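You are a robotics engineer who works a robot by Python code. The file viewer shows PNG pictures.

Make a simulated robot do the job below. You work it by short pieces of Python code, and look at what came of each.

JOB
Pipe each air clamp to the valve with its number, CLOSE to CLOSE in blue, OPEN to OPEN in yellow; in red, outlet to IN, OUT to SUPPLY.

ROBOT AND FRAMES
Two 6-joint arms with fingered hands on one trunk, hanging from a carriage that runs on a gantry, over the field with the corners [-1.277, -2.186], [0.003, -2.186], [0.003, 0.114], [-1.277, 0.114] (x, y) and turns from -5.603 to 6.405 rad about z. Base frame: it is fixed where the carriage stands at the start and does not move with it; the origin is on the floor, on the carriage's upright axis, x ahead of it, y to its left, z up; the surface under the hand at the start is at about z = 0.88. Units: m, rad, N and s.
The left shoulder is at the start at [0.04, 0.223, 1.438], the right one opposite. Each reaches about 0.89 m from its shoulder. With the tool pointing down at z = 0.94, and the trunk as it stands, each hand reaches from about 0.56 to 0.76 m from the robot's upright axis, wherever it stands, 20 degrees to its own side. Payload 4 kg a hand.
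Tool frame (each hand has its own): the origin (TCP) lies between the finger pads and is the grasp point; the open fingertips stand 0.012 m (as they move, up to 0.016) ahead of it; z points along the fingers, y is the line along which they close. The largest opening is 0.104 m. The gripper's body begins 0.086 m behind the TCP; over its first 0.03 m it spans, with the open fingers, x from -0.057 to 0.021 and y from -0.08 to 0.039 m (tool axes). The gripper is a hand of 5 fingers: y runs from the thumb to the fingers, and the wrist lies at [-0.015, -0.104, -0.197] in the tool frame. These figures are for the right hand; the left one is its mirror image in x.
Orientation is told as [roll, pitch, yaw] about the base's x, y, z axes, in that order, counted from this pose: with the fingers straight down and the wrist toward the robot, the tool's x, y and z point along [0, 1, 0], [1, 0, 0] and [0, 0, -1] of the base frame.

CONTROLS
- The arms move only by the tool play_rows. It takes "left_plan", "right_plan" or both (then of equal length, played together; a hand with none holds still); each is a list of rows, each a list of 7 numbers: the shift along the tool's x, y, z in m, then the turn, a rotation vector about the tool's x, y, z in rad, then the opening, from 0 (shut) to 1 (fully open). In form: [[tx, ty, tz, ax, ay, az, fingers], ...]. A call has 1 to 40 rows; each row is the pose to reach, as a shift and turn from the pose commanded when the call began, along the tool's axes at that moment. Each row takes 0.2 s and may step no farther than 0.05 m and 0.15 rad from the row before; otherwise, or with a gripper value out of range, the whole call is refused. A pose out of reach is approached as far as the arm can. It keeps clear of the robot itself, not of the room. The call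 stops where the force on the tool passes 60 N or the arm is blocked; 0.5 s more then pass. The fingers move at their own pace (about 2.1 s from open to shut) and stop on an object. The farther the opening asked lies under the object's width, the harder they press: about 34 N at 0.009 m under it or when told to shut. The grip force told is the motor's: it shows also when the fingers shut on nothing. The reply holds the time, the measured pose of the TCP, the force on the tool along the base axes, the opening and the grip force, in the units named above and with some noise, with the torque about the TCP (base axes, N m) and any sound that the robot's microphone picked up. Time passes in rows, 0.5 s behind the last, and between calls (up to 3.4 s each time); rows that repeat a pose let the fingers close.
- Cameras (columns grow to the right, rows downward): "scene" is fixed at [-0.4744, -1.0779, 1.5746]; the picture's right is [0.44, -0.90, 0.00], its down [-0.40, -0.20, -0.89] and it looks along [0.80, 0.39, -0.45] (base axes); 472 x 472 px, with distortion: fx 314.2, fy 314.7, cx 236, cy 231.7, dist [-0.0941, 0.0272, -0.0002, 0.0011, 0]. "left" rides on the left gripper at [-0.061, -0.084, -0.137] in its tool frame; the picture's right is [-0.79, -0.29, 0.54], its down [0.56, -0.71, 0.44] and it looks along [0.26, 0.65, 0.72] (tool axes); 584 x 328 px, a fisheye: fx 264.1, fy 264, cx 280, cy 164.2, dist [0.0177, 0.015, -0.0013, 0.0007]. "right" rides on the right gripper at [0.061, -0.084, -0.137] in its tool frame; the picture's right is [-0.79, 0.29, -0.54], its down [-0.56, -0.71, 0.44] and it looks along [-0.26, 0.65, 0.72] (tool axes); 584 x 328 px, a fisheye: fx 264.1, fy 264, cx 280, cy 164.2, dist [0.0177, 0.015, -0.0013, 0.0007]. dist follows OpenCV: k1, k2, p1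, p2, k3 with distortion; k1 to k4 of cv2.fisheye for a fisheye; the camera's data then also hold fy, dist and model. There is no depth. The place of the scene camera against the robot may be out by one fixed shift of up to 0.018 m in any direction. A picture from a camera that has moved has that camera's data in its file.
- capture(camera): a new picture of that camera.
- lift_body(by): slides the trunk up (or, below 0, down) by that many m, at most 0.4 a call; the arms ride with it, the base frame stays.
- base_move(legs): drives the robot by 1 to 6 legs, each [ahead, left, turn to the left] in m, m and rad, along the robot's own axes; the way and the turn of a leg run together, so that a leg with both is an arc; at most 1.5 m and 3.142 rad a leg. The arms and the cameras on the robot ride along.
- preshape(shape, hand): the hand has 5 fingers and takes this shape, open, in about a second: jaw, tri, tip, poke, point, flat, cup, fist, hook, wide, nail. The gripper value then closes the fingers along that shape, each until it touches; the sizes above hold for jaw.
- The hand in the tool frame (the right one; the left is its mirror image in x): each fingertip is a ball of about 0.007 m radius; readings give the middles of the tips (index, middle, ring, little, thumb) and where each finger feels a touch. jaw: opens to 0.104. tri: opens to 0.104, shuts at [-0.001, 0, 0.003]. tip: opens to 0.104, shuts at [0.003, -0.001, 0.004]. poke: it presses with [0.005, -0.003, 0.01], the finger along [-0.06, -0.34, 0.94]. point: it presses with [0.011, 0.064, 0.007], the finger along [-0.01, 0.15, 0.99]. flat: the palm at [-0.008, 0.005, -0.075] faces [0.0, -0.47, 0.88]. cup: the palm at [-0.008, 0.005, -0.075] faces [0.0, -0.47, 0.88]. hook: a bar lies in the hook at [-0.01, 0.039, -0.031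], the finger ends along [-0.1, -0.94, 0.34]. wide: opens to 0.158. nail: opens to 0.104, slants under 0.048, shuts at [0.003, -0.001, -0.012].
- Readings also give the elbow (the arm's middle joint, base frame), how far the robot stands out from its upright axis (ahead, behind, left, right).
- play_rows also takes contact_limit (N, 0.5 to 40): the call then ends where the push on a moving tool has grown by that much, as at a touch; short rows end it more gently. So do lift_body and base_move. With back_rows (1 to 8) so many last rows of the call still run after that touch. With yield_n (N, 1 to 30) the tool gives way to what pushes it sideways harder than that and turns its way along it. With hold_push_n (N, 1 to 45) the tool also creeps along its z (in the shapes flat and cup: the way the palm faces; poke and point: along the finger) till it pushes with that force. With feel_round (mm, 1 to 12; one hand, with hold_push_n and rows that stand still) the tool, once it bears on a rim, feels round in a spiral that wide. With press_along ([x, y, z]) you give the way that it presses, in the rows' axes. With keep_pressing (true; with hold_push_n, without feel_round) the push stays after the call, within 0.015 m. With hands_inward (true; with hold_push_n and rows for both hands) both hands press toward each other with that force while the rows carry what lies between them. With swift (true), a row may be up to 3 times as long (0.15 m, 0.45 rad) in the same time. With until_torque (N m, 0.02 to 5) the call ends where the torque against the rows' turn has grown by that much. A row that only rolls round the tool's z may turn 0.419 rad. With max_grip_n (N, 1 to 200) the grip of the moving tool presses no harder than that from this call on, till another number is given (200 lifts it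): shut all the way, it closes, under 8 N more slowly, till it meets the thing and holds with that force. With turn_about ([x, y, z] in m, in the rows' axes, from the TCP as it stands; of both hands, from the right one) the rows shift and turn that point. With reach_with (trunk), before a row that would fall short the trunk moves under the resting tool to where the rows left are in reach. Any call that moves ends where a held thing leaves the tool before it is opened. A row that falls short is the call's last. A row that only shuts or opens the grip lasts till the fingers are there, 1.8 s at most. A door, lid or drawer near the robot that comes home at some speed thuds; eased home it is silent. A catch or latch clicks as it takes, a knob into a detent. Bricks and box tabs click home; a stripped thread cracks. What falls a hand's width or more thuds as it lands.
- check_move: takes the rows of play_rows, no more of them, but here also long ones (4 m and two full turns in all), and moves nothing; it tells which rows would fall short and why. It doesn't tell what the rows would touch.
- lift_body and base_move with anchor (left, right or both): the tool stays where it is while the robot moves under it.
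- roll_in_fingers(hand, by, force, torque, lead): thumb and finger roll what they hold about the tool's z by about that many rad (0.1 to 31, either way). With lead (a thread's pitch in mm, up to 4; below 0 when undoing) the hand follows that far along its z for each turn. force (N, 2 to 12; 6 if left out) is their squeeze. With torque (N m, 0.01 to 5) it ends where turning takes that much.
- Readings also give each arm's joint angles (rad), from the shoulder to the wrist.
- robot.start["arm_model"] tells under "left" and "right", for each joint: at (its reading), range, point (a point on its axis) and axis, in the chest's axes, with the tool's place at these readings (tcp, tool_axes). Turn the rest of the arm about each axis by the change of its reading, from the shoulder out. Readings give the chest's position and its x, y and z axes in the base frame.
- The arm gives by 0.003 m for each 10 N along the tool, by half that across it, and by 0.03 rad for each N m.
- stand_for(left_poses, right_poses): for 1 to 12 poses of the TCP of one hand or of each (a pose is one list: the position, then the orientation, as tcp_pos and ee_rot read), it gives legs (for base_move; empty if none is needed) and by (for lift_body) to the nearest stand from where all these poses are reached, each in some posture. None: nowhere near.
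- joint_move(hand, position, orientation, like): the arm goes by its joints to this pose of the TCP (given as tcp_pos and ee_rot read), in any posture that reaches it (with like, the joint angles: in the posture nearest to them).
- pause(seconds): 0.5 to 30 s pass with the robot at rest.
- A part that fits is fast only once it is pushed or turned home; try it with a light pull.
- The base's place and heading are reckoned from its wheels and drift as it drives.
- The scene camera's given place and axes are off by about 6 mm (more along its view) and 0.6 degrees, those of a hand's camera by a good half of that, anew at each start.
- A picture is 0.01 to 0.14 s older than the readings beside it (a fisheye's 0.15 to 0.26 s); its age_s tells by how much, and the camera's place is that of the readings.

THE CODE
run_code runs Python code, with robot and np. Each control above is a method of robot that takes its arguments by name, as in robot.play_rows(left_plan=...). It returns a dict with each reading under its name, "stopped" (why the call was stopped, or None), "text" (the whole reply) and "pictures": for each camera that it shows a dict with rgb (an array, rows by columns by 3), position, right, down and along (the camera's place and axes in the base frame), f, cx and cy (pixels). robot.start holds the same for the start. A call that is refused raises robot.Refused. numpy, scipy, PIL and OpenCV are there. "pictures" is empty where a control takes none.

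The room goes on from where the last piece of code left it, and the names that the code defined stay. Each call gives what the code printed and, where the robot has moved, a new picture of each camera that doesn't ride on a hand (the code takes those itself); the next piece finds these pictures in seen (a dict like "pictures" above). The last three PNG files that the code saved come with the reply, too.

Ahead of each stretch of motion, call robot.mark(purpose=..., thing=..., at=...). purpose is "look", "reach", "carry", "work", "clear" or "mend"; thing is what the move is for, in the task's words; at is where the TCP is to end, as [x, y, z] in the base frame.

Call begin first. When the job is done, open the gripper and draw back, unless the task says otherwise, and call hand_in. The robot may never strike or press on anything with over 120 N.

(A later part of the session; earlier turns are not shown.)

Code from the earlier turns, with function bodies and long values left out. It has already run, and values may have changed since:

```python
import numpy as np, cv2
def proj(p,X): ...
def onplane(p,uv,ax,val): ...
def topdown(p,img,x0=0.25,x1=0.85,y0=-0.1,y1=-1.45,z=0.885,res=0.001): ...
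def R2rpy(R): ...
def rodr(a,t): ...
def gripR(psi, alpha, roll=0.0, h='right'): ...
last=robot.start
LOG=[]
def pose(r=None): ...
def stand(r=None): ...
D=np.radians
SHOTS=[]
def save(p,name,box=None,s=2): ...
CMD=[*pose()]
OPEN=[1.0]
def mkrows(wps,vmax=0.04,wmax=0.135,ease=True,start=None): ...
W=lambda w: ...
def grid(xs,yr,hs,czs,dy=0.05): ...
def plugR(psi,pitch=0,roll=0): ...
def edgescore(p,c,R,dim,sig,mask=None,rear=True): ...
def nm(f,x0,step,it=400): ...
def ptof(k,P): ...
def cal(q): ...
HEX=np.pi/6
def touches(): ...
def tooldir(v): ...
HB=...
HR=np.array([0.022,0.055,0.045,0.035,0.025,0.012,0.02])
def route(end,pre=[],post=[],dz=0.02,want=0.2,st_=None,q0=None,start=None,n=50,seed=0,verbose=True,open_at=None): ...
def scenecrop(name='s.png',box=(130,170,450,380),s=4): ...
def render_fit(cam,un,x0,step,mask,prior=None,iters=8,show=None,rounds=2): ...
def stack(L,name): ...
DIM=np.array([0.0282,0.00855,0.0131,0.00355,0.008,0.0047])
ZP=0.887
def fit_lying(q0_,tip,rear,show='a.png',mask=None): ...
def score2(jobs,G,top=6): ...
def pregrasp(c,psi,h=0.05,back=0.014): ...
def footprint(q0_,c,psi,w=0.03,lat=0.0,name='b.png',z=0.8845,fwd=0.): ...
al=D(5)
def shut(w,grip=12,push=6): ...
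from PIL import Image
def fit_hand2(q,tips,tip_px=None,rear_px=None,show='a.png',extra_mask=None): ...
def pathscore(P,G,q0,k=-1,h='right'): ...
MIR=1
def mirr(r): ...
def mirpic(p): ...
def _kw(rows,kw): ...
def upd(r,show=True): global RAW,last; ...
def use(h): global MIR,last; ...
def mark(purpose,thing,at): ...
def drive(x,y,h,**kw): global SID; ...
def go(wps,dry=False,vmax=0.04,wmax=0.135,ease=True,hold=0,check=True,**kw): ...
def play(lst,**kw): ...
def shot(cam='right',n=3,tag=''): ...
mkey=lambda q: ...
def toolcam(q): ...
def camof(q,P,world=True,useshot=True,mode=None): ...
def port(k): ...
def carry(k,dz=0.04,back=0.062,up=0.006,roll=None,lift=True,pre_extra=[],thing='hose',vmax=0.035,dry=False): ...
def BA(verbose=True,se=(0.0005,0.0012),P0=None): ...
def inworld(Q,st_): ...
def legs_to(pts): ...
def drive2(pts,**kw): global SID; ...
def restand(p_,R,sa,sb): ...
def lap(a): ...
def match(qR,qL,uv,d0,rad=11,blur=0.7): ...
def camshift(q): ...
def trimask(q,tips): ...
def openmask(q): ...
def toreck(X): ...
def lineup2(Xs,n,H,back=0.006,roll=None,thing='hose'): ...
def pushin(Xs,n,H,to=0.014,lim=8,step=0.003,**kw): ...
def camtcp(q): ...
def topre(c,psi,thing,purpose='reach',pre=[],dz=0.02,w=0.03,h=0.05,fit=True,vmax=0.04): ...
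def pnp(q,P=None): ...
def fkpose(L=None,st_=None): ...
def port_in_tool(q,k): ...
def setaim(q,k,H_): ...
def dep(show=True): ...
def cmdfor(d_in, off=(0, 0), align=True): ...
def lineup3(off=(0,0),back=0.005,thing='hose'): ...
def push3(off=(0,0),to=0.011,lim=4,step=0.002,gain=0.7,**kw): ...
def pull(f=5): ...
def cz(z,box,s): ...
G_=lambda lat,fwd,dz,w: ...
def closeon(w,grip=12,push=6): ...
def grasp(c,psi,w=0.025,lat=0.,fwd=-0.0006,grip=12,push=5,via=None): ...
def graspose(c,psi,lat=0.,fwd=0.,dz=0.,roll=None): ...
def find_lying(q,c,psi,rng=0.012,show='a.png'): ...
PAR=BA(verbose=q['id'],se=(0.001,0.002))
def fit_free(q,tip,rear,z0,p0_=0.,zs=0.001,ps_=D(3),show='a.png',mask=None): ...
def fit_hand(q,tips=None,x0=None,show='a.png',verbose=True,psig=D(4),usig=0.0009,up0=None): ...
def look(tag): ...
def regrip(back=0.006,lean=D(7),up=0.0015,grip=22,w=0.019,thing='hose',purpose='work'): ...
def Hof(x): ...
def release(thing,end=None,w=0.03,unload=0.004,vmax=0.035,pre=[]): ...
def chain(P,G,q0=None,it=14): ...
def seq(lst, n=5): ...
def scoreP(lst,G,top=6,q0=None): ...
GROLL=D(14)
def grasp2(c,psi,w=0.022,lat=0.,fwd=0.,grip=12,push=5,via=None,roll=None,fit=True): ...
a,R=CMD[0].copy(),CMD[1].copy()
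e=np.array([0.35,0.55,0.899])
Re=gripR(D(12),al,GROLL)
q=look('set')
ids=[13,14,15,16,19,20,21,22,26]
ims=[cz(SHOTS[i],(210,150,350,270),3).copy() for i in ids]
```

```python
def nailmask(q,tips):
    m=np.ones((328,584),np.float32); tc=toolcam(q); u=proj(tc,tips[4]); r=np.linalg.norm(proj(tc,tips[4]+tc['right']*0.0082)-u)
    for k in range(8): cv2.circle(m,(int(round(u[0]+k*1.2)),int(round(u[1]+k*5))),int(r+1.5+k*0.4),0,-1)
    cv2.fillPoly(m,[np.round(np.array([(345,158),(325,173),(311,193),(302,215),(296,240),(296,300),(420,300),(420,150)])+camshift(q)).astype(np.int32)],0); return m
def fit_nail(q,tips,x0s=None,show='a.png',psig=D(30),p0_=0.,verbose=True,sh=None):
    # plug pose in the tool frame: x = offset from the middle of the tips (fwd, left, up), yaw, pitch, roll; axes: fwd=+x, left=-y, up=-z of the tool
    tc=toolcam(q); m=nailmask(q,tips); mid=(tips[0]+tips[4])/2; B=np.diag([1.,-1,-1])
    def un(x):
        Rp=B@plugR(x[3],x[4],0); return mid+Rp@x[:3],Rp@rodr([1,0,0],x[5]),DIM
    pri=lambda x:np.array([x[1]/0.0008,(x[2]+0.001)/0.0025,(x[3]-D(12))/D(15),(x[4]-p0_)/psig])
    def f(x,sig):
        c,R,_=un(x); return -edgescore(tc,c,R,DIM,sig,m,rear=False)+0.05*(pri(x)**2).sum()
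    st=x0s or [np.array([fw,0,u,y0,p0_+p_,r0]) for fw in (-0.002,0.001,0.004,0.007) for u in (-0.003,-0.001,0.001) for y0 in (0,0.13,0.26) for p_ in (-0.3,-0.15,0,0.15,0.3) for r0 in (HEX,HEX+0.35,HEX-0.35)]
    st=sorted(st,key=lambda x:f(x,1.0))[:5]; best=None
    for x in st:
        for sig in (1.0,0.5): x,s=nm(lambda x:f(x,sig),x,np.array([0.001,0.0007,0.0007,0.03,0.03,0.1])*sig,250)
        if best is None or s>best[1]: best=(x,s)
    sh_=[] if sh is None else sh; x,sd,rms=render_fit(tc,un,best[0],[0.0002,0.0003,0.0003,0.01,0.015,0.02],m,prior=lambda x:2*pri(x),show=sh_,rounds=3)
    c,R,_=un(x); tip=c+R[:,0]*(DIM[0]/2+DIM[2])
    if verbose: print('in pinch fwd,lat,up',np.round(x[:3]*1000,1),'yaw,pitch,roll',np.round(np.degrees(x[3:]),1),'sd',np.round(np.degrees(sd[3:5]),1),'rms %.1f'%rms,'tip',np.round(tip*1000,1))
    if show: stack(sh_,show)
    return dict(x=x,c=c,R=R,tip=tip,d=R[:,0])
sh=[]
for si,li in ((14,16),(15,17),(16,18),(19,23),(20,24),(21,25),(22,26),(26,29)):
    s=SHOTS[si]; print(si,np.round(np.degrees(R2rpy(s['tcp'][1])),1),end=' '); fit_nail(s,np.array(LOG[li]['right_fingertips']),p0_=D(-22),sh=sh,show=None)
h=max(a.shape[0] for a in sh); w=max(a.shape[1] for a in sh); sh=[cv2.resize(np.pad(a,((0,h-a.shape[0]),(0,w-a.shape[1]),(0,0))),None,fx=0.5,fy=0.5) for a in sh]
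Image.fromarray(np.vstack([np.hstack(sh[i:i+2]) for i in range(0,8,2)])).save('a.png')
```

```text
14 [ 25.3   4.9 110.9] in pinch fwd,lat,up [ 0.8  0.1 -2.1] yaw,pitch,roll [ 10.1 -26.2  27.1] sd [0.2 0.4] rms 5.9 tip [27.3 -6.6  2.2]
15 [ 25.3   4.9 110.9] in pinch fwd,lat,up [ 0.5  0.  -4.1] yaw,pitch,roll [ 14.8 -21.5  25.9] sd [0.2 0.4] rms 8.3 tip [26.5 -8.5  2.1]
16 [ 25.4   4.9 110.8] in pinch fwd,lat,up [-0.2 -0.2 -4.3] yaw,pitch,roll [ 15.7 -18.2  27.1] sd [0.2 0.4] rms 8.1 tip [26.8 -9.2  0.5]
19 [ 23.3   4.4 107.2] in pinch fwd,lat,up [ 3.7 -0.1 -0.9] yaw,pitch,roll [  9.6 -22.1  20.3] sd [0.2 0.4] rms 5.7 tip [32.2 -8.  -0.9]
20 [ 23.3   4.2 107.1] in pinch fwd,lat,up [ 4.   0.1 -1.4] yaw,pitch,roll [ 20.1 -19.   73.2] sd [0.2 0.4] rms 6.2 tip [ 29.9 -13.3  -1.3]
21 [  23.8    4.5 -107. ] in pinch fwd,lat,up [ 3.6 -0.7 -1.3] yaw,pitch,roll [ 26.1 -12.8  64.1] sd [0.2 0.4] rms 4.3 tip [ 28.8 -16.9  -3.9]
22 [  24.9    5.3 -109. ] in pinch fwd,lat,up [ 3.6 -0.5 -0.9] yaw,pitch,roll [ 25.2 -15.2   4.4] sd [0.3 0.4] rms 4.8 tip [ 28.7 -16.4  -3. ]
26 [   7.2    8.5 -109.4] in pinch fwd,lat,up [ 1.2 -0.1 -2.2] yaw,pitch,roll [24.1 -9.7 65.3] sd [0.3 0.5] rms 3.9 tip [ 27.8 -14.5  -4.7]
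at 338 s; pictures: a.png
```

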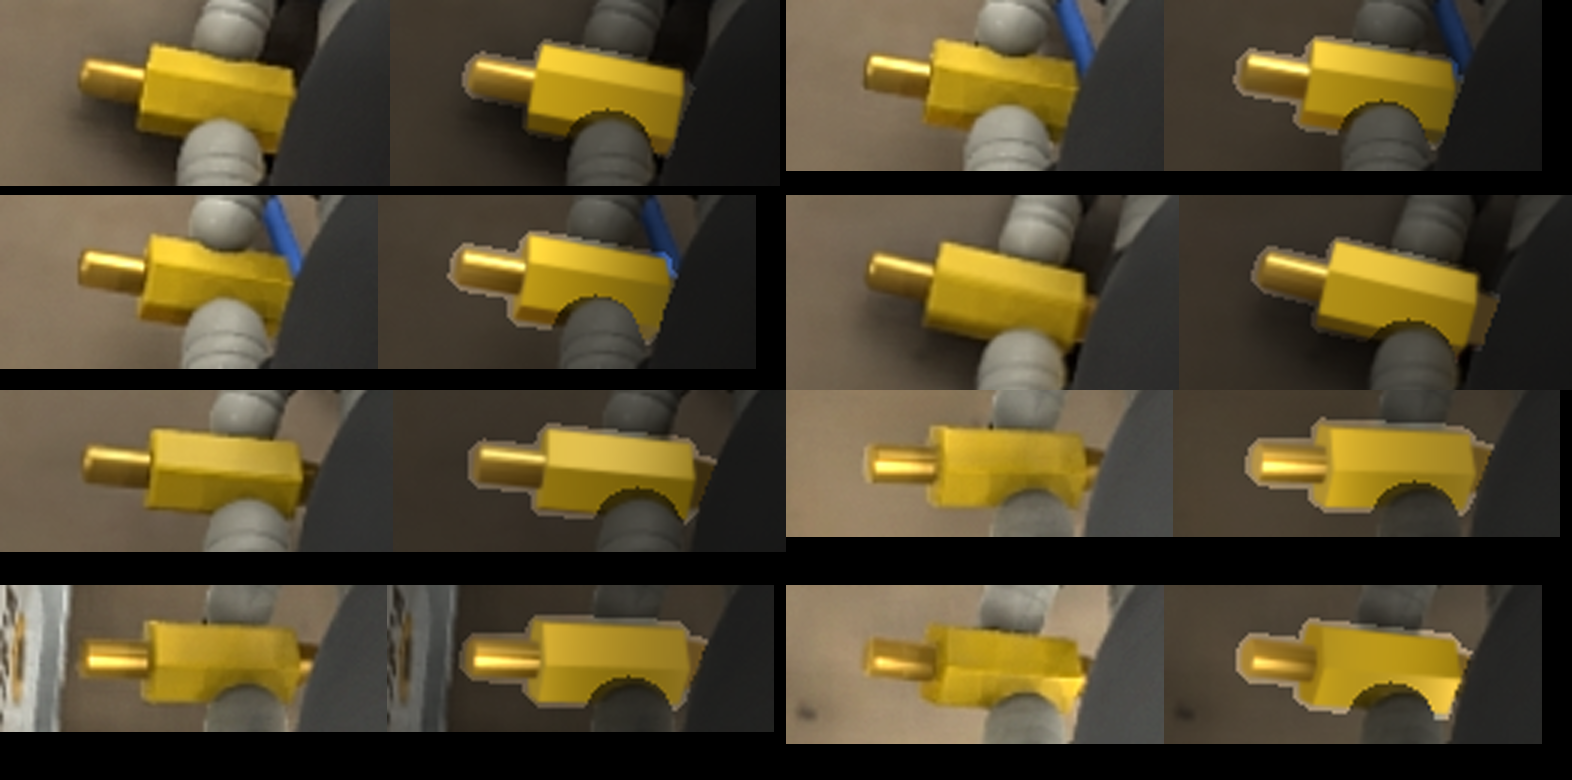

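```python
print(HB,HR)
qs=scenecrop('s.png',(290,195,440,345),8); qc=camof(qs,PAR)
for k in ('c4O','c3O','OUT','IN','AIR'): print(k,ptof(k,PAR),(proj(qc,ptof(k,PAR))-[290,195])*8)
for i in (65,89,91): s=SHOTS[i]; print(i,s['tag'],s['position'],s['tcp'][0])
Image.fromarray(topdown(qc,qs['rgb'],x0=0.25,x1=0.8,y0=-0.65,y1=-1.35,z=0.886,res=0.0007)).save('t.png')
```

```text
[[ 0.061 -0.084 -0.137]
 [-0.015 -0.104 -0.197]
 [-0.015 -0.06  -0.14 ]
 [-0.015  0.01  -0.08 ]
 [ 0.    -0.05  -0.07 ]
 [ 0.005  0.03  -0.04 ]
 [-0.04   0.02  -0.055]] [0.022 0.055 0.045 0.035 0.025 0.012 0.02 ]
c4O [ 0.713  -0.8863  0.9258] [259.3475 413.101 ]
c3O [ 0.713  -1.0161  0.9258] [513.8715 467.4511]
OUT [ 0.7131 -1.0976  0.9258] [682.048  503.3752]
IN [ 0.7131 -1.1458  0.9258] [784.5533 525.2749]
AIR [ 0.7131 -1.2318  0.9258] [973.1219 565.5663]
65 pushed [0.7413 0.6258 1.0879] [0.6942 0.5817 0.9254]
89 atSUP [0.7349 0.7777 1.0864] [0.69   0.7312 0.9263]
91 x [0.729  0.7782 1.0896] [0.698  0.7311 0.9255]
at 338 s; pictures: s.png, t.png
```

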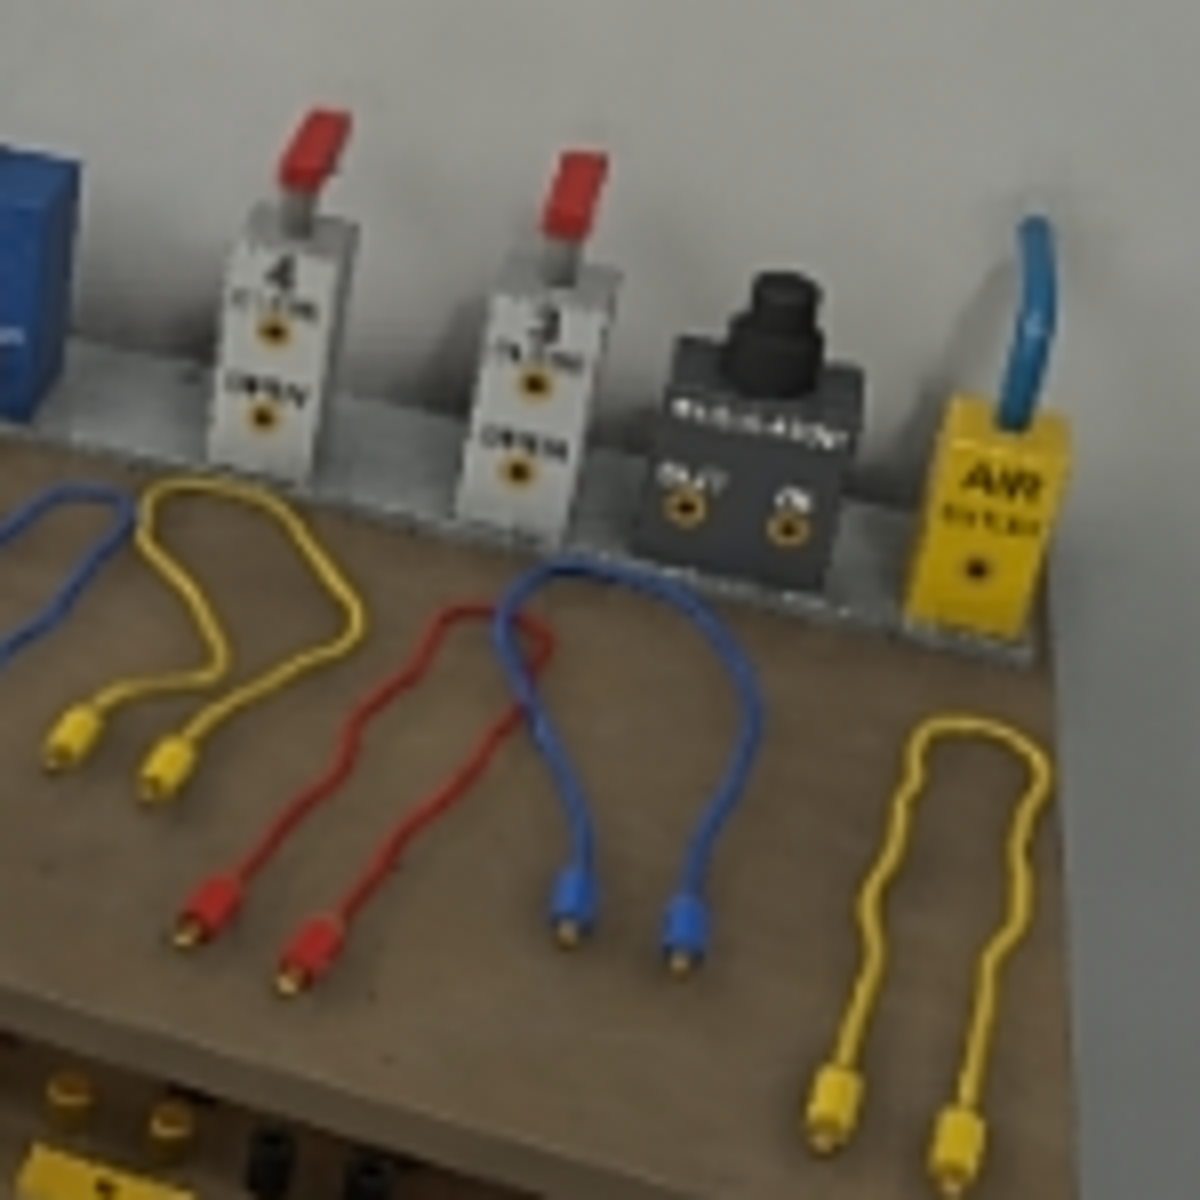

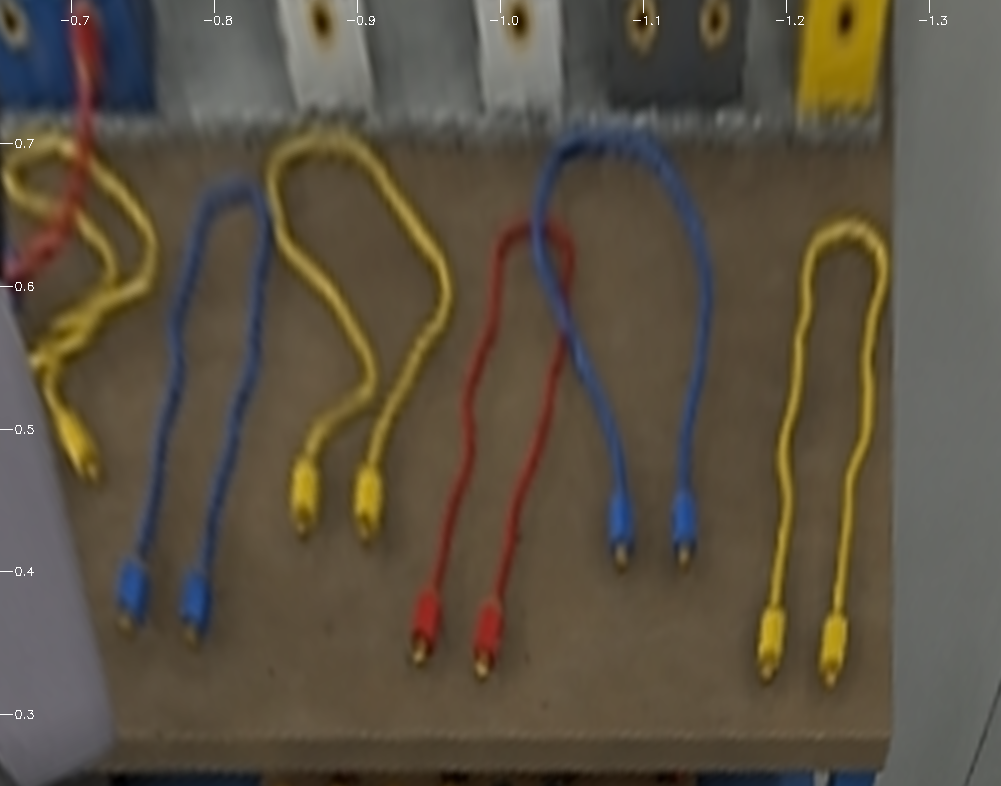

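```python
for hand,rng_ in (('R',range(0,59)),('L',range(60,len(LOG)))):
    for lo,hi in ((0.009,0.015),(0.018,0.034)):
        T_=np.unique(np.array([np.array(LOG[i]['right_fingertips'])[[0,1,4]] for i in rng_ if LOG[i]['right_shape']=='tri' and lo<LOG[i]['right_width']<hi and abs(LOG[i]['right_ft_force'][2])<1.5 and abs(LOG[i]['right_ft_force'][0])<3]),axis=0)
        print(hand,lo,len(T_),np.round(T_.mean(0)*1000,1).tolist(),np.round(T_.std(0)[:,2]*1000,1))
print(np.array(robot.start['right_fingertips']))
```

```text
R 0.009 5 [[6.5, 12.0, 4.3], [-9.8, 12.9, 3.0], [0.1, -12.6, 3.1]] [0.2 0.7 0.6]
R 0.018 10 [[7.9, 22.5, 4.0], [-9.9, 22.1, 4.1], [-0.1, -23.3, 2.8]] [0.7 0.6 0.6]
L 0.009 10 [[6.3, 12.8, 3.7], [-9.6, 11.9, 3.9], [-0.2, -13.0, 2.8]] [0.7 0.5 0.7]
L 0.018 16 [[7.1, 20.7, 4.1], [-10.1, 20.8, 3.4], [-0.2, -21.1, 3.0]] [0.4 0.6 0.3]
[[ 0.0112  0.0585  0.0031]
 [-0.0103  0.0589  0.0044]
 [-0.0307  0.0585 -0.0003]
 [-0.0552  0.0551 -0.0172]
 [-0.0003 -0.0585  0.002 ]]
at 338 s; pictures: none, as the robot has not moved
```

```python
al=D(1); PROLL=GROLL=D(-2); ZT=0.8914
cR=np.array([0.30,0.43,ZP]); psR=D(197)
pg,Rg=pregrasp(cR,psR,0.05); wps=route((pg,Rg,W(0.028)),dz=0.015)
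mark('reach','red hose, free plug',graspose(cR,psR)[0]); go(wps,hold=2,wmax=0.14)
q=look('pre'); save(q,'r2.png'); cR,psR=find_lying(q,cR,psR,rng=0.018); footprint(q,cR,psR,w=0.022)
```

```text
route [0. 0. 0. 0. 0. 0.] q min 0.32 len 0.08 rows 25 clear 0.287
rows 24 max err 0.0000 min margin 0.33 max dq 0.22 end q [-0.18  0.92  1.69  1.59 -1.38 -1.48]
L t 343.8 stop None | tcp [0.3151 0.4376 0.9401] rpy [0.019, -0.034, 1.878] F [-0.9, 0.5, 0.5] T [0.02, 0.0, 0.01] w 0.0276 g 0.0
    right_mean force : [-0.11, -0.2, 0.6]
lying [0.3019 0.4335] dz 0.0 psi,pitch,roll [200.1  -0.5  29.6] rms 3.4
at 344 s; pictures: scene, r2.png, a.png, b.png
```

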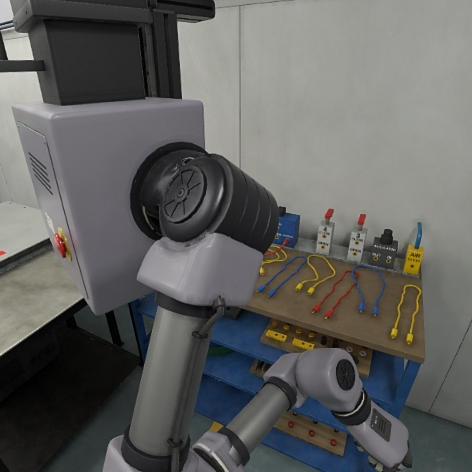

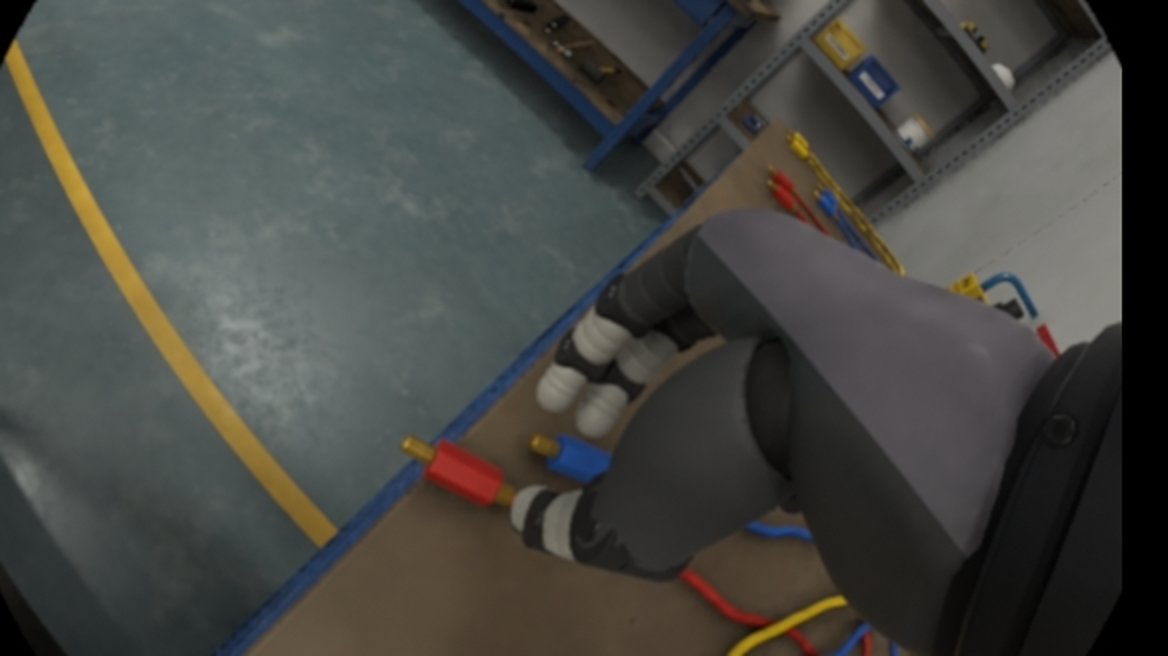

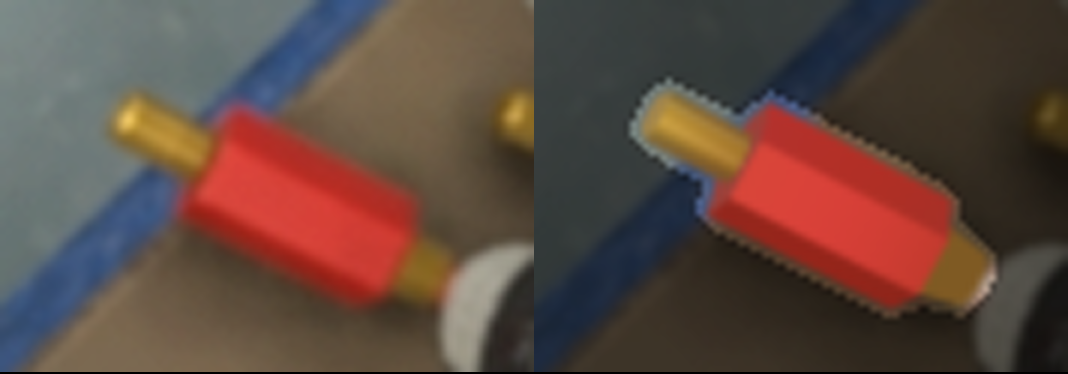

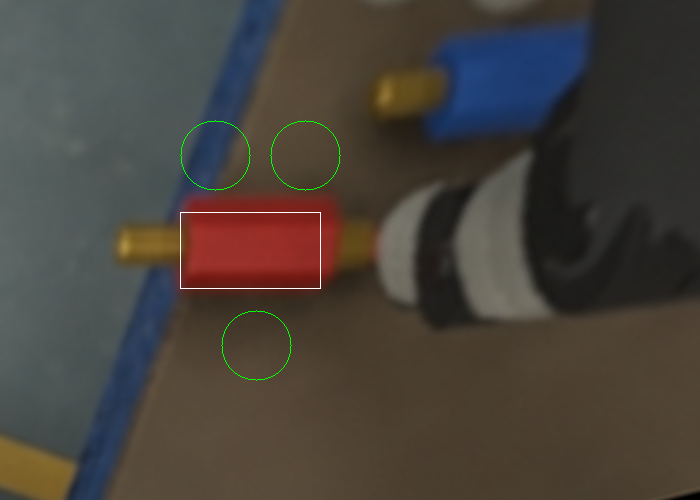

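```python
q,H=grasp2(cR,psR,w=0.023,fwd=0.0005,grip=9,push=6)
```

```text
rows 4 max err 0.0000 min margin 0.56 max dq 0.05 end q [-0.14  0.78  1.55  1.47 -1.45 -1.63]
L t 345.1 stop None | tcp [0.3037 0.4313 0.8926] rpy [0.021, -0.033, 1.933] F [-0.6, -1.1, 5.6] T [-0.11, -0.03, -0.0] w 0.0233 g 0.2
L t 347.3 stop None | tcp [0.3047 0.4321 0.8925] rpy [0.021, -0.033, 1.933] F [-0.5, -1.3, 5.8] T [-0.02, -0.01, -0.0] w 0.0108 g 9.3
    right_mean force : [-0.35, -0.64, 6.5]
tips tool [ 0.006   0.0123  0.0039 -0.     -0.015   0.0028] world [0.2946 0.4416 0.8891 0.3099 0.4181 0.8892]
  touch 0 [0.0066, 0.0067, 0.0062] rel [ 0.0006 -0.0056  0.0023] world [0.296  0.4362 0.8867]
  touch 1 [-0.0097, 0.0081, 0.0049] rel [-0.0002 -0.0044  0.0007] world [0.3107 0.4432 0.8877]
  touch 4 [0.0011, -0.0119, 0.006] rel [0.0011 0.0031 0.0032] world [0.3077 0.4207 0.8861]
in hand fwd,lat,up [-0.1  1.1 -0.7] yaw,pitch,roll [ 0.2 -1.1 32.6] rms 4.2 | prior lat 2.0 up -1.3 | tip off [-0.1  1.2 -1.2] [239.3 207.5]
at 347 s; pictures: scene, r2.png, a.png
```

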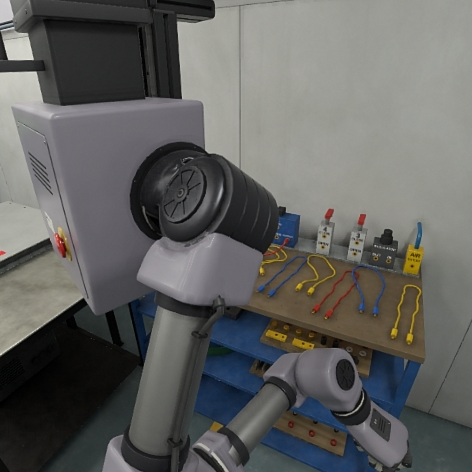

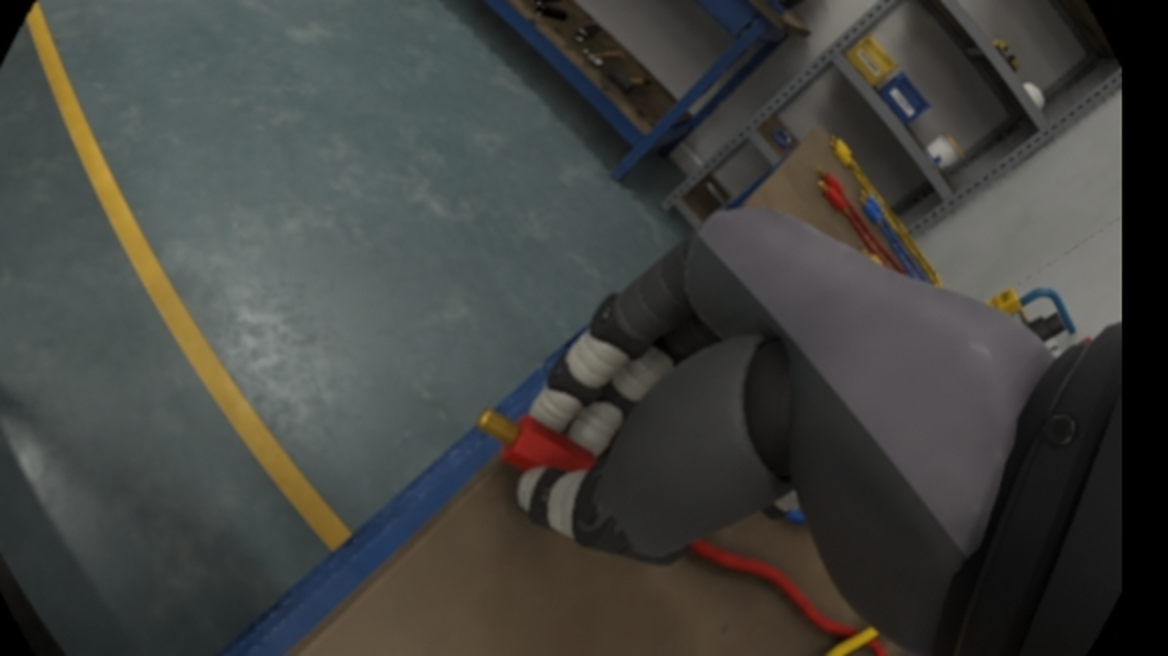

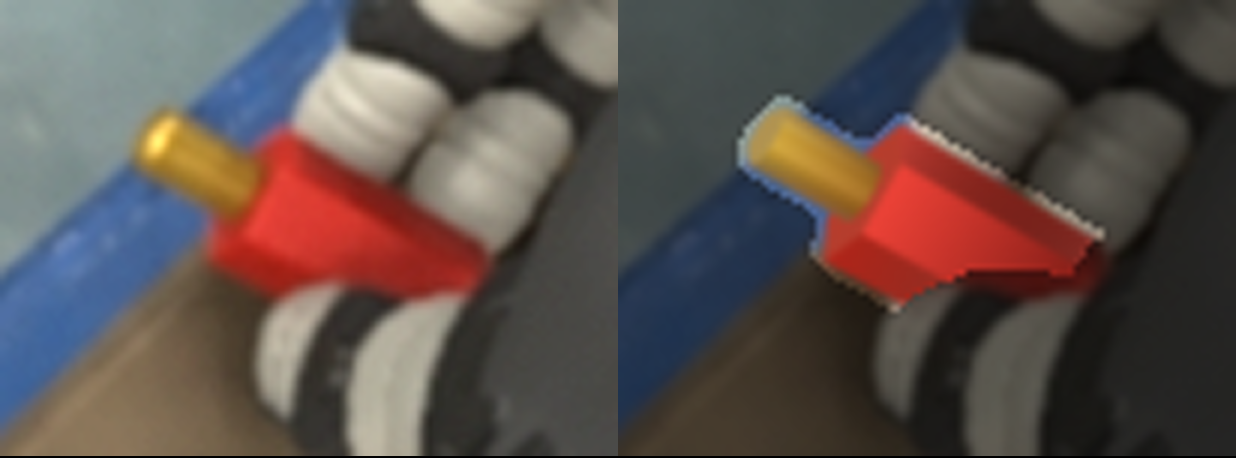

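```python
a,R=CMD[0].copy(),CMD[1].copy(); d=plugR(psR)[:,0]; R2=rodr(d,D(2.5))@R; a2=a+[0,0,-0.0005]
play([(a2,R2,W(0.018))]*4,hold_push_n=8,press_along=tooldir([0,0,-1])); touches()
Tt=CMD[1].T@np.array(last['right_torque']); Ft=CMD[1].T@np.array(last['right_mean force']); print('centre of pressure x,y',-Tt[1]/Ft[2],Tt[0]/Ft[2])
```

```text
L t 348.6 stop None | tcp [0.3048 0.4312 0.8919] rpy [0.021, 0.012, 1.926] F [0.0, -0.0, 4.4] T [0.01, 0.0, -0.06] w 0.0193 g 0.0
    right_mean force : [-0.36, -0.45, 4.88]
tips tool [ 0.0073  0.0139  0.0042 -0.0003 -0.0176  0.003 ] world [0.2931 0.4416 0.8877 0.3112 0.4147 0.8891]
  touch 0 [0.006, 0.0149, 0.0118] rel [-0.0013  0.001   0.0076] world [0.2938 0.4429 0.8801]
  touch 4 [0.0042, -0.0215, 0.0124] rel [ 0.0045 -0.0039  0.0094] world [0.3081 0.4094 0.8798]
centre of pressure x,y -0.0005668622174278321 0.0021860577757503623
at 349 s; pictures: scene
```

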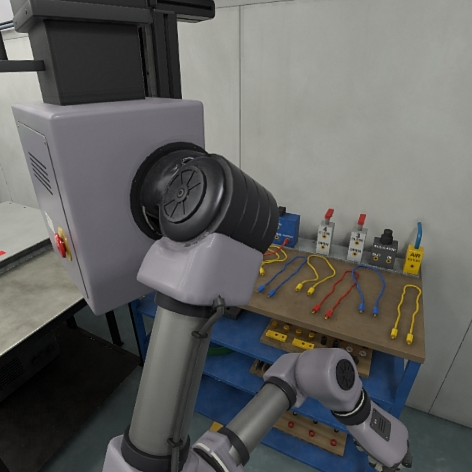

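```python
a,R=CMD[0].copy(),CMD[1].copy()
play([(a,R,0.0)]*4,max_grip_n=9,hold_push_n=6,press_along=tooldir([0,0,-1])); touches()
PROLL=GROLL=D(1); al=D(2); q=look('shut'); H=fit_hand(q)
G=grid([-0.012,-0.06,-0.1],(1.05,1.5),(0.3,0.4,0.5,0.6),(1.438,),0.025)
print(stand()); _=scoreP([(0.60,1.05,0.96,20,8),(0.62,1.098,0.94,0,14),(0.70,1.098,0.93,0,14)],G,6,q0=np.array([0.2,0.5,1.3,0.3,-1.2,0.5]))
```

```text
L t 349.9 stop None | tcp [0.3049 0.4326 0.8921] rpy [0.021, 0.01, 1.926] F [0.8, 0.8, 4.6] T [0.04, 0.05, -0.01] w 0.0117 g 9.0
    right_mean force : [-0.84, 0.89, 6.01]
tips tool [ 0.0064  0.0118  0.0038 -0.     -0.0152  0.0027] world [0.2947 0.4414 0.8883 0.3101 0.4183 0.8896]
  touch 0 [0.0064, 0.0096, 0.0072] rel [ 0.     -0.0022  0.0034] world [0.2954 0.4393 0.8849]
  touch 1 [-0.0095, 0.0082, 0.0042] rel [ 0.0014 -0.0045  0.0011] world [0.3109 0.4435 0.8876]
  touch 4 [-0.0012, -0.0088, 0.005] rel [-0.0012  0.0064  0.0023] world [0.309  0.4247 0.8872]
in hand fwd,lat,up [-0.6  0.4 -0.9] yaw,pitch,roll [ 1.5 -0.2 32.6] rms 4.3 | prior lat 0.4 up -0.9 | tip off [-0.6  1.2 -1. ] [239.8 208. ]
[-0.1531  0.7021  0.393   1.4386]
[-0.012  1.4    0.5    1.438] 0.29 [0.44 0.3  0.29]
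[-0.012  1.375  0.6    1.438] 0.29 [0.35 0.29 0.38]
[-0.012  1.4    0.6    1.438] 0.29 [0.29 0.34 0.37]
[-0.012  1.425  0.5    1.438] 0.28 [0.45 0.33 0.28]
[-0.012  1.375  0.5    1.438] 0.27 [0.39 0.27 0.3 ]
[-0.012  1.45   0.5    1.438] 0.26 [0.41 0.37 0.26]
at 350 s; pictures: scene, a.png
```

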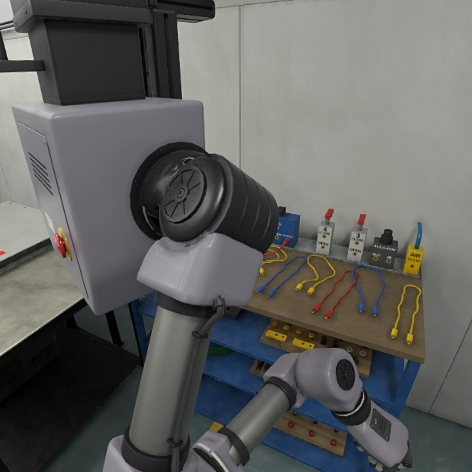

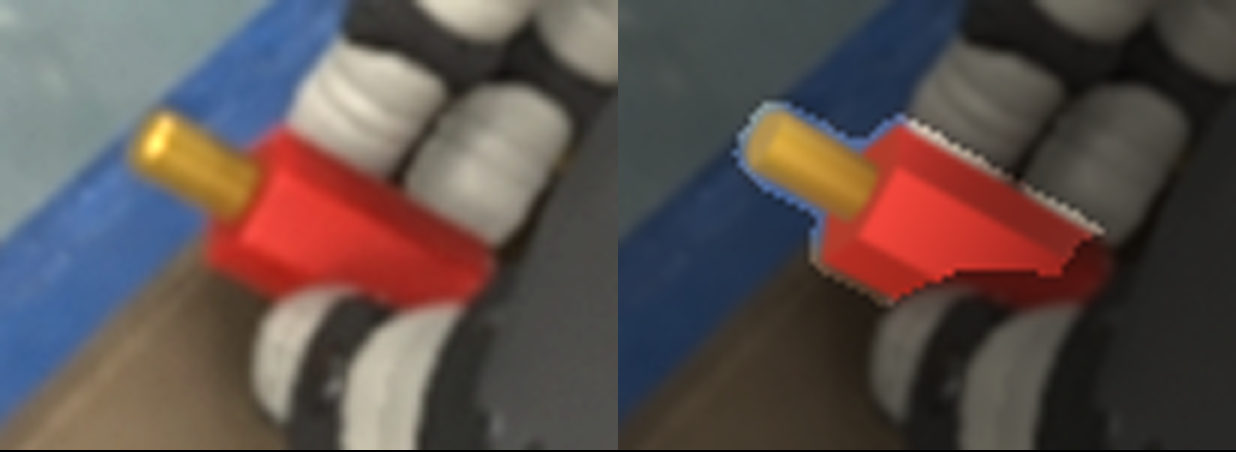

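```python
qc=cal(SHOTS[-2])
for nm_,uv in (('blue bench leg',(615/2,178/2)),('shelf foot',(665/2,207/2)),('blue leg2',(490/2,5/2))): print(nm_,onplane(qc,uv,2,0.0))
s0=stand(); hp=np.array([0.335,0.43,0.95]); res=[]
for x in (-0.012,-0.05):
  for y in (1.25,1.275,1.3,1.325,1.35):
    for h in (0.3,0.39,0.5,0.6):
        g=np.array([x,y,h,1.438]); p2,_=restand(hp,np.eye(3),s0,g); ps=140+np.degrees(h-s0[2])
        P,I=seq([(*p2,ps,0),(0.55,1.05,0.965,60,6),(0.61,1.098,0.94,0,14),(0.70,1.098,0.93,0,14)]); m,Q=chain(P,g[None]); res.append((m.min(),g,p2,m[I,0]))
for r in sorted(res,key=lambda r:-r[0])[:16]: print(np.round(r[0],2),r[1],r[2],np.round(r[3],2))
```

```text
blue bench leg [-0.0602  2.1734  0.    ]
shelf foot [0.1509 2.3292 0.    ]
blue leg2 [-1.1881  2.4932  0.    ]
0.23 [-0.012  1.35   0.5    1.438] [0.5024 1.1316 0.95  ] [0.28 0.36 0.23 0.3 ]
0.21 [-0.012  1.325  0.5    1.438] [0.5024 1.1066 0.95  ] [0.28 0.44 0.21 0.3 ]
0.2 [-0.05   1.3    0.6    1.438] [0.4836 1.134  0.95  ] [0.28 0.39 0.24 0.2 ]
0.2 [-0.012  1.3    0.5    1.438] [0.5024 1.0816 0.95  ] [0.28 0.5  0.2  0.29]
0.19 [-0.012  1.275  0.5    1.438] [0.5024 1.0566 0.95  ] [0.28 0.56 0.19 0.28]
0.19 [-0.05   1.275  0.6    1.438] [0.4836 1.109  0.95  ] [0.28 0.46 0.22 0.19]
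0.19 [-0.012  1.35   0.39   1.438] [0.4753 1.0764 0.95  ] [0.28 0.58 0.27 0.19]
0.19 [-0.012  1.25   0.5    1.438] [0.5024 1.0316 0.95  ] [0.28 0.53 0.19 0.26]
0.18 [-0.012  1.325  0.39   1.438] [0.4753 1.0514 0.95  ] [0.28 0.61 0.26 0.18]
0.18 [-0.012  1.3    0.6    1.438] [0.5216 1.134  0.95  ] [0.28 0.29 0.18 0.37]
0.17 [-0.05   1.25   0.6    1.438] [0.4836 1.084  0.95  ] [0.28 0.53 0.21 0.17]
0.17 [-0.012  1.3    0.39   1.438] [0.4753 1.0264 0.95  ] [0.28 0.58 0.25 0.17]
0.17 [-0.05   1.325  0.6    1.438] [0.4836 1.159  0.95  ] [0.28 0.29 0.26 0.21]
0.16 [-0.012  1.275  0.6    1.438] [0.5216 1.109  0.95  ] [0.28 0.38 0.16 0.36]
0.15 [-0.012  1.275  0.39   1.438] [0.4753 1.0014 0.95  ] [0.28 0.56 0.25 0.15]
0.14 [-0.012  1.25   0.6    1.438] [0.5216 1.084  0.95  ] [0.28 0.46 0.14 0.35]
at 350 s; pictures: none, as the robot has not moved
```

```python
a,R=CMD[0].copy(),CMD[1].copy(); mark('carry','red hose to regulator OUT',[0.62,1.098,0.935])
go([(a+[0,0,0.014],R,0.0),(np.array([0.335,0.44,0.945]),gripR(D(150),al,GROLL),0.0)],vmax=0.03,wmax=0.145); touches()
if last['right_width']>0.006:
    drive2([(-0.012,1.275,0.5)]); touches()
q=look('drag'); save(q,'r2.png'); H=fit_hand(q,x0=H['x'])
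```

```text
rows 9 max err 0.0000 min margin 0.56 max dq 0.17 end q [-0.47  1.02  1.92  1.25 -0.74 -0.52]
L t 352.4 stop stopped in row 9 (left hand): the held thing left the tool; the commanded pose is now the measured one | tcp [0.3332 0.4401 0.9442] rpy [0.032, 0.021, 1.061] F [0.5, -0.5, -0.1] T [0.01, -0.01, -0.02] w 0.0011 g 0.1
    stopped in row 9 (left hand) : the held thing left the tool; the commanded pose is now the measured one
tips tool [ 0.0058  0.0063  0.0037 -0.0006 -0.009   0.0032] world [0.3311 0.4484 0.9406 0.3292 0.4319 0.9412]
in hand fwd,lat,up [ 7.3  1.3 -0.5] yaw,pitch,roll [-3.  -0.8 34.8] rms 7.8 | prior lat 1.2 up 0.0 | tip off [ 7.2 -0.2 -0.8] [230.3 199.9]
at 352 s; pictures: scene, r2.png, a.png
```

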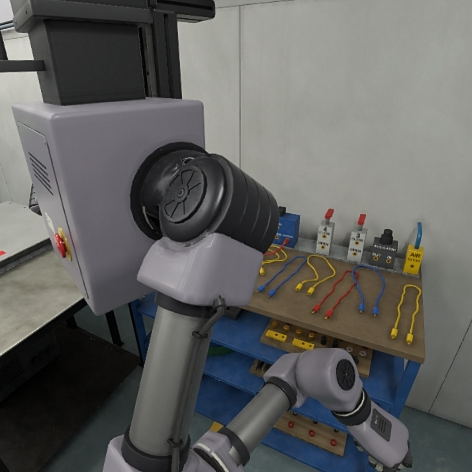

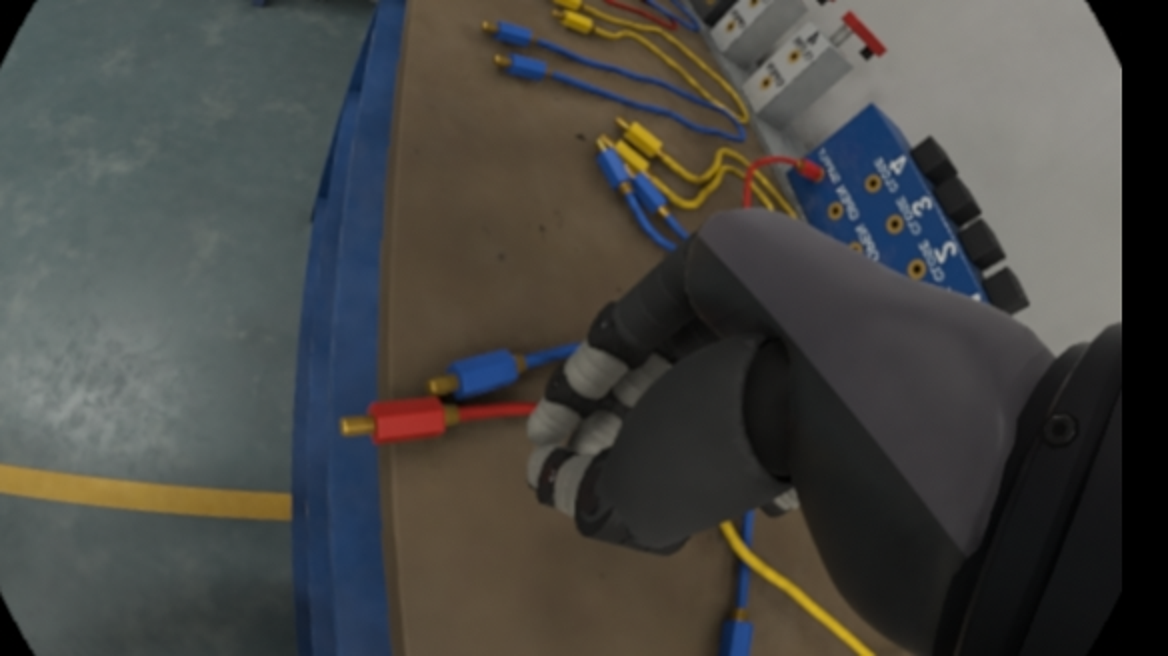

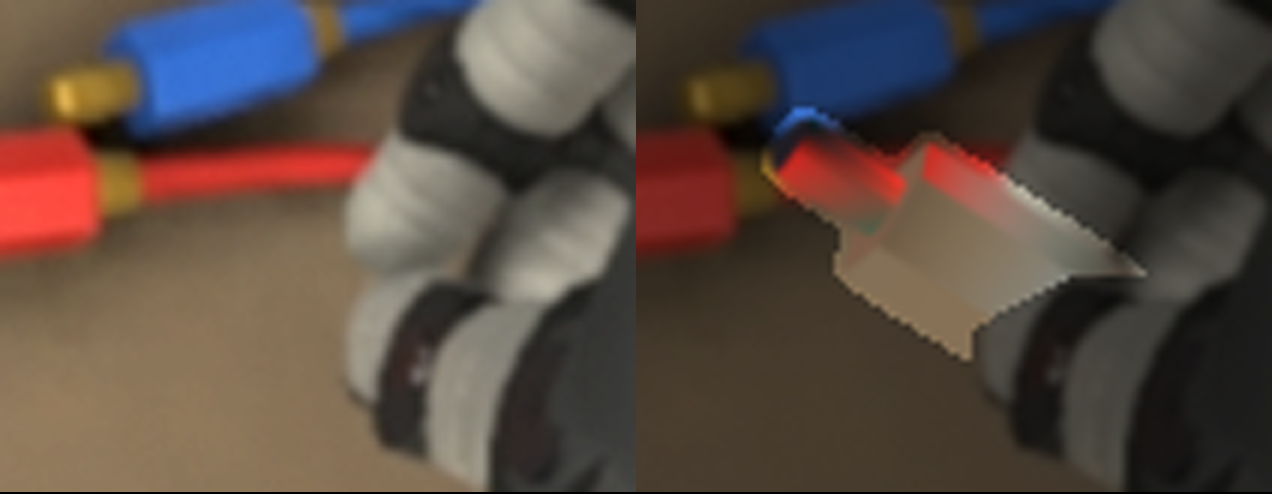

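```python
cR,psR=fit_lying(q,(342/2,428/2),(445/2,414/2)); cB,psB=fit_lying(q,(431/2,386/2),(516/2,364/2),show=None); footprint(q,cR,psR,w=0.026)
print(stand(),pose()[0])
```

```text
lying [0.2977 0.467 ] dz -0.0 psi,pitch,roll [190.1  -0.   31.1] rms 3.8
lying [0.3333 0.4907] dz 0.1 psi,pitch,roll [200.3  -1.2  32.8] rms 4.0
[-0.1531  0.7021  0.393   1.4387] [0.3332 0.4401 0.9442]
at 352 s; pictures: a.png, b.png
```

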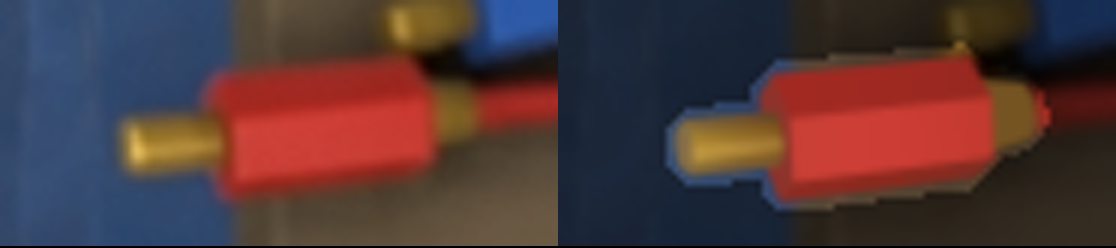

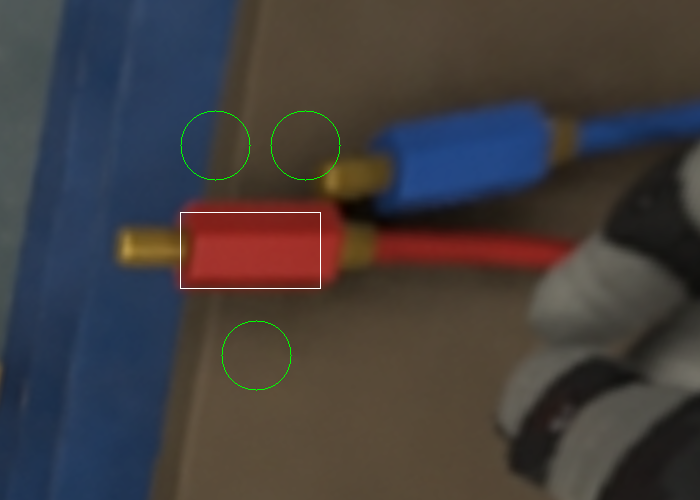

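```python
NY=D(15); NAL=D(10); NPIN=np.array([0.0035,-0.0023,-0.011])
def nailR(psi,alpha=None,roll=0.): return gripR(psi,NAL if alpha is None else alpha,roll)@rodr([0,0,1],NY)
def npose(c,psi,fwd=0.003,lat=0.,dz=0.002,alpha=None,roll=0.):
    R=nailR(psi,alpha,roll); return np.r_[c[:2],ZP+dz]+plugR(psi)@[-fwd,lat,0]-R@NPIN,R
def shape(s):
    upd(robot.preshape(shape=s,hand='right' if MIR>0 else 'left')); OPEN[0]=1.0
g,Rg=npose(cR,psR); mark('mend','red hose, free plug',g)
shape('nail'); print(np.array(last['right_fingertips']))
pg=g+[0,0,0.035]
rows,poses=mkrows([(pg,Rg,W(0.03))],vmax=0.03); print(len(rows))
go([(pg,Rg,W(0.03))],vmax=0.03,hold=3); q=look('pre'); save(q,'r2.png'); print(np.array(last['right_fingertips']))
```

```text
L t 353.3 stop None | tcp [0.3331 0.44   0.9442] rpy [0.032, 0.021, 1.061] F [0.3, -0.8, 0.9] T [0.01, 0.03, -0.02] w 0.0961 g 0.1
[[ 0.0109  0.0544  0.0032]
 [-0.0101 -0.0055 -0.0465]
 [-0.0264 -0.0068 -0.0546]
 [-0.0422 -0.0094 -0.0617]
 [ 0.0004 -0.0572  0.0024]]
9
rows 9 max err 0.0000 min margin 0.60 max dq 0.08 end q [-0.2   0.76  1.74  1.35 -1.3  -1.02]
L t 356.3 stop None | tcp [0.302  0.4684 0.9137] rpy [0.172, 0.041, 1.491] F [-0.5, 0.3, -0.3] T [-0.04, -0.01, 0.01] w 0.0307 g 0.2
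    right_mean force : [0.01, 0.19, -0.08]
[[ 0.008   0.0221 -0.0106]
 [-0.0102 -0.0039 -0.0471]
 [-0.0264 -0.0068 -0.0546]
 [-0.0411 -0.0083 -0.0622]
 [ 0.001  -0.0244 -0.0128]]
at 356 s; pictures: scene, r2.png
```

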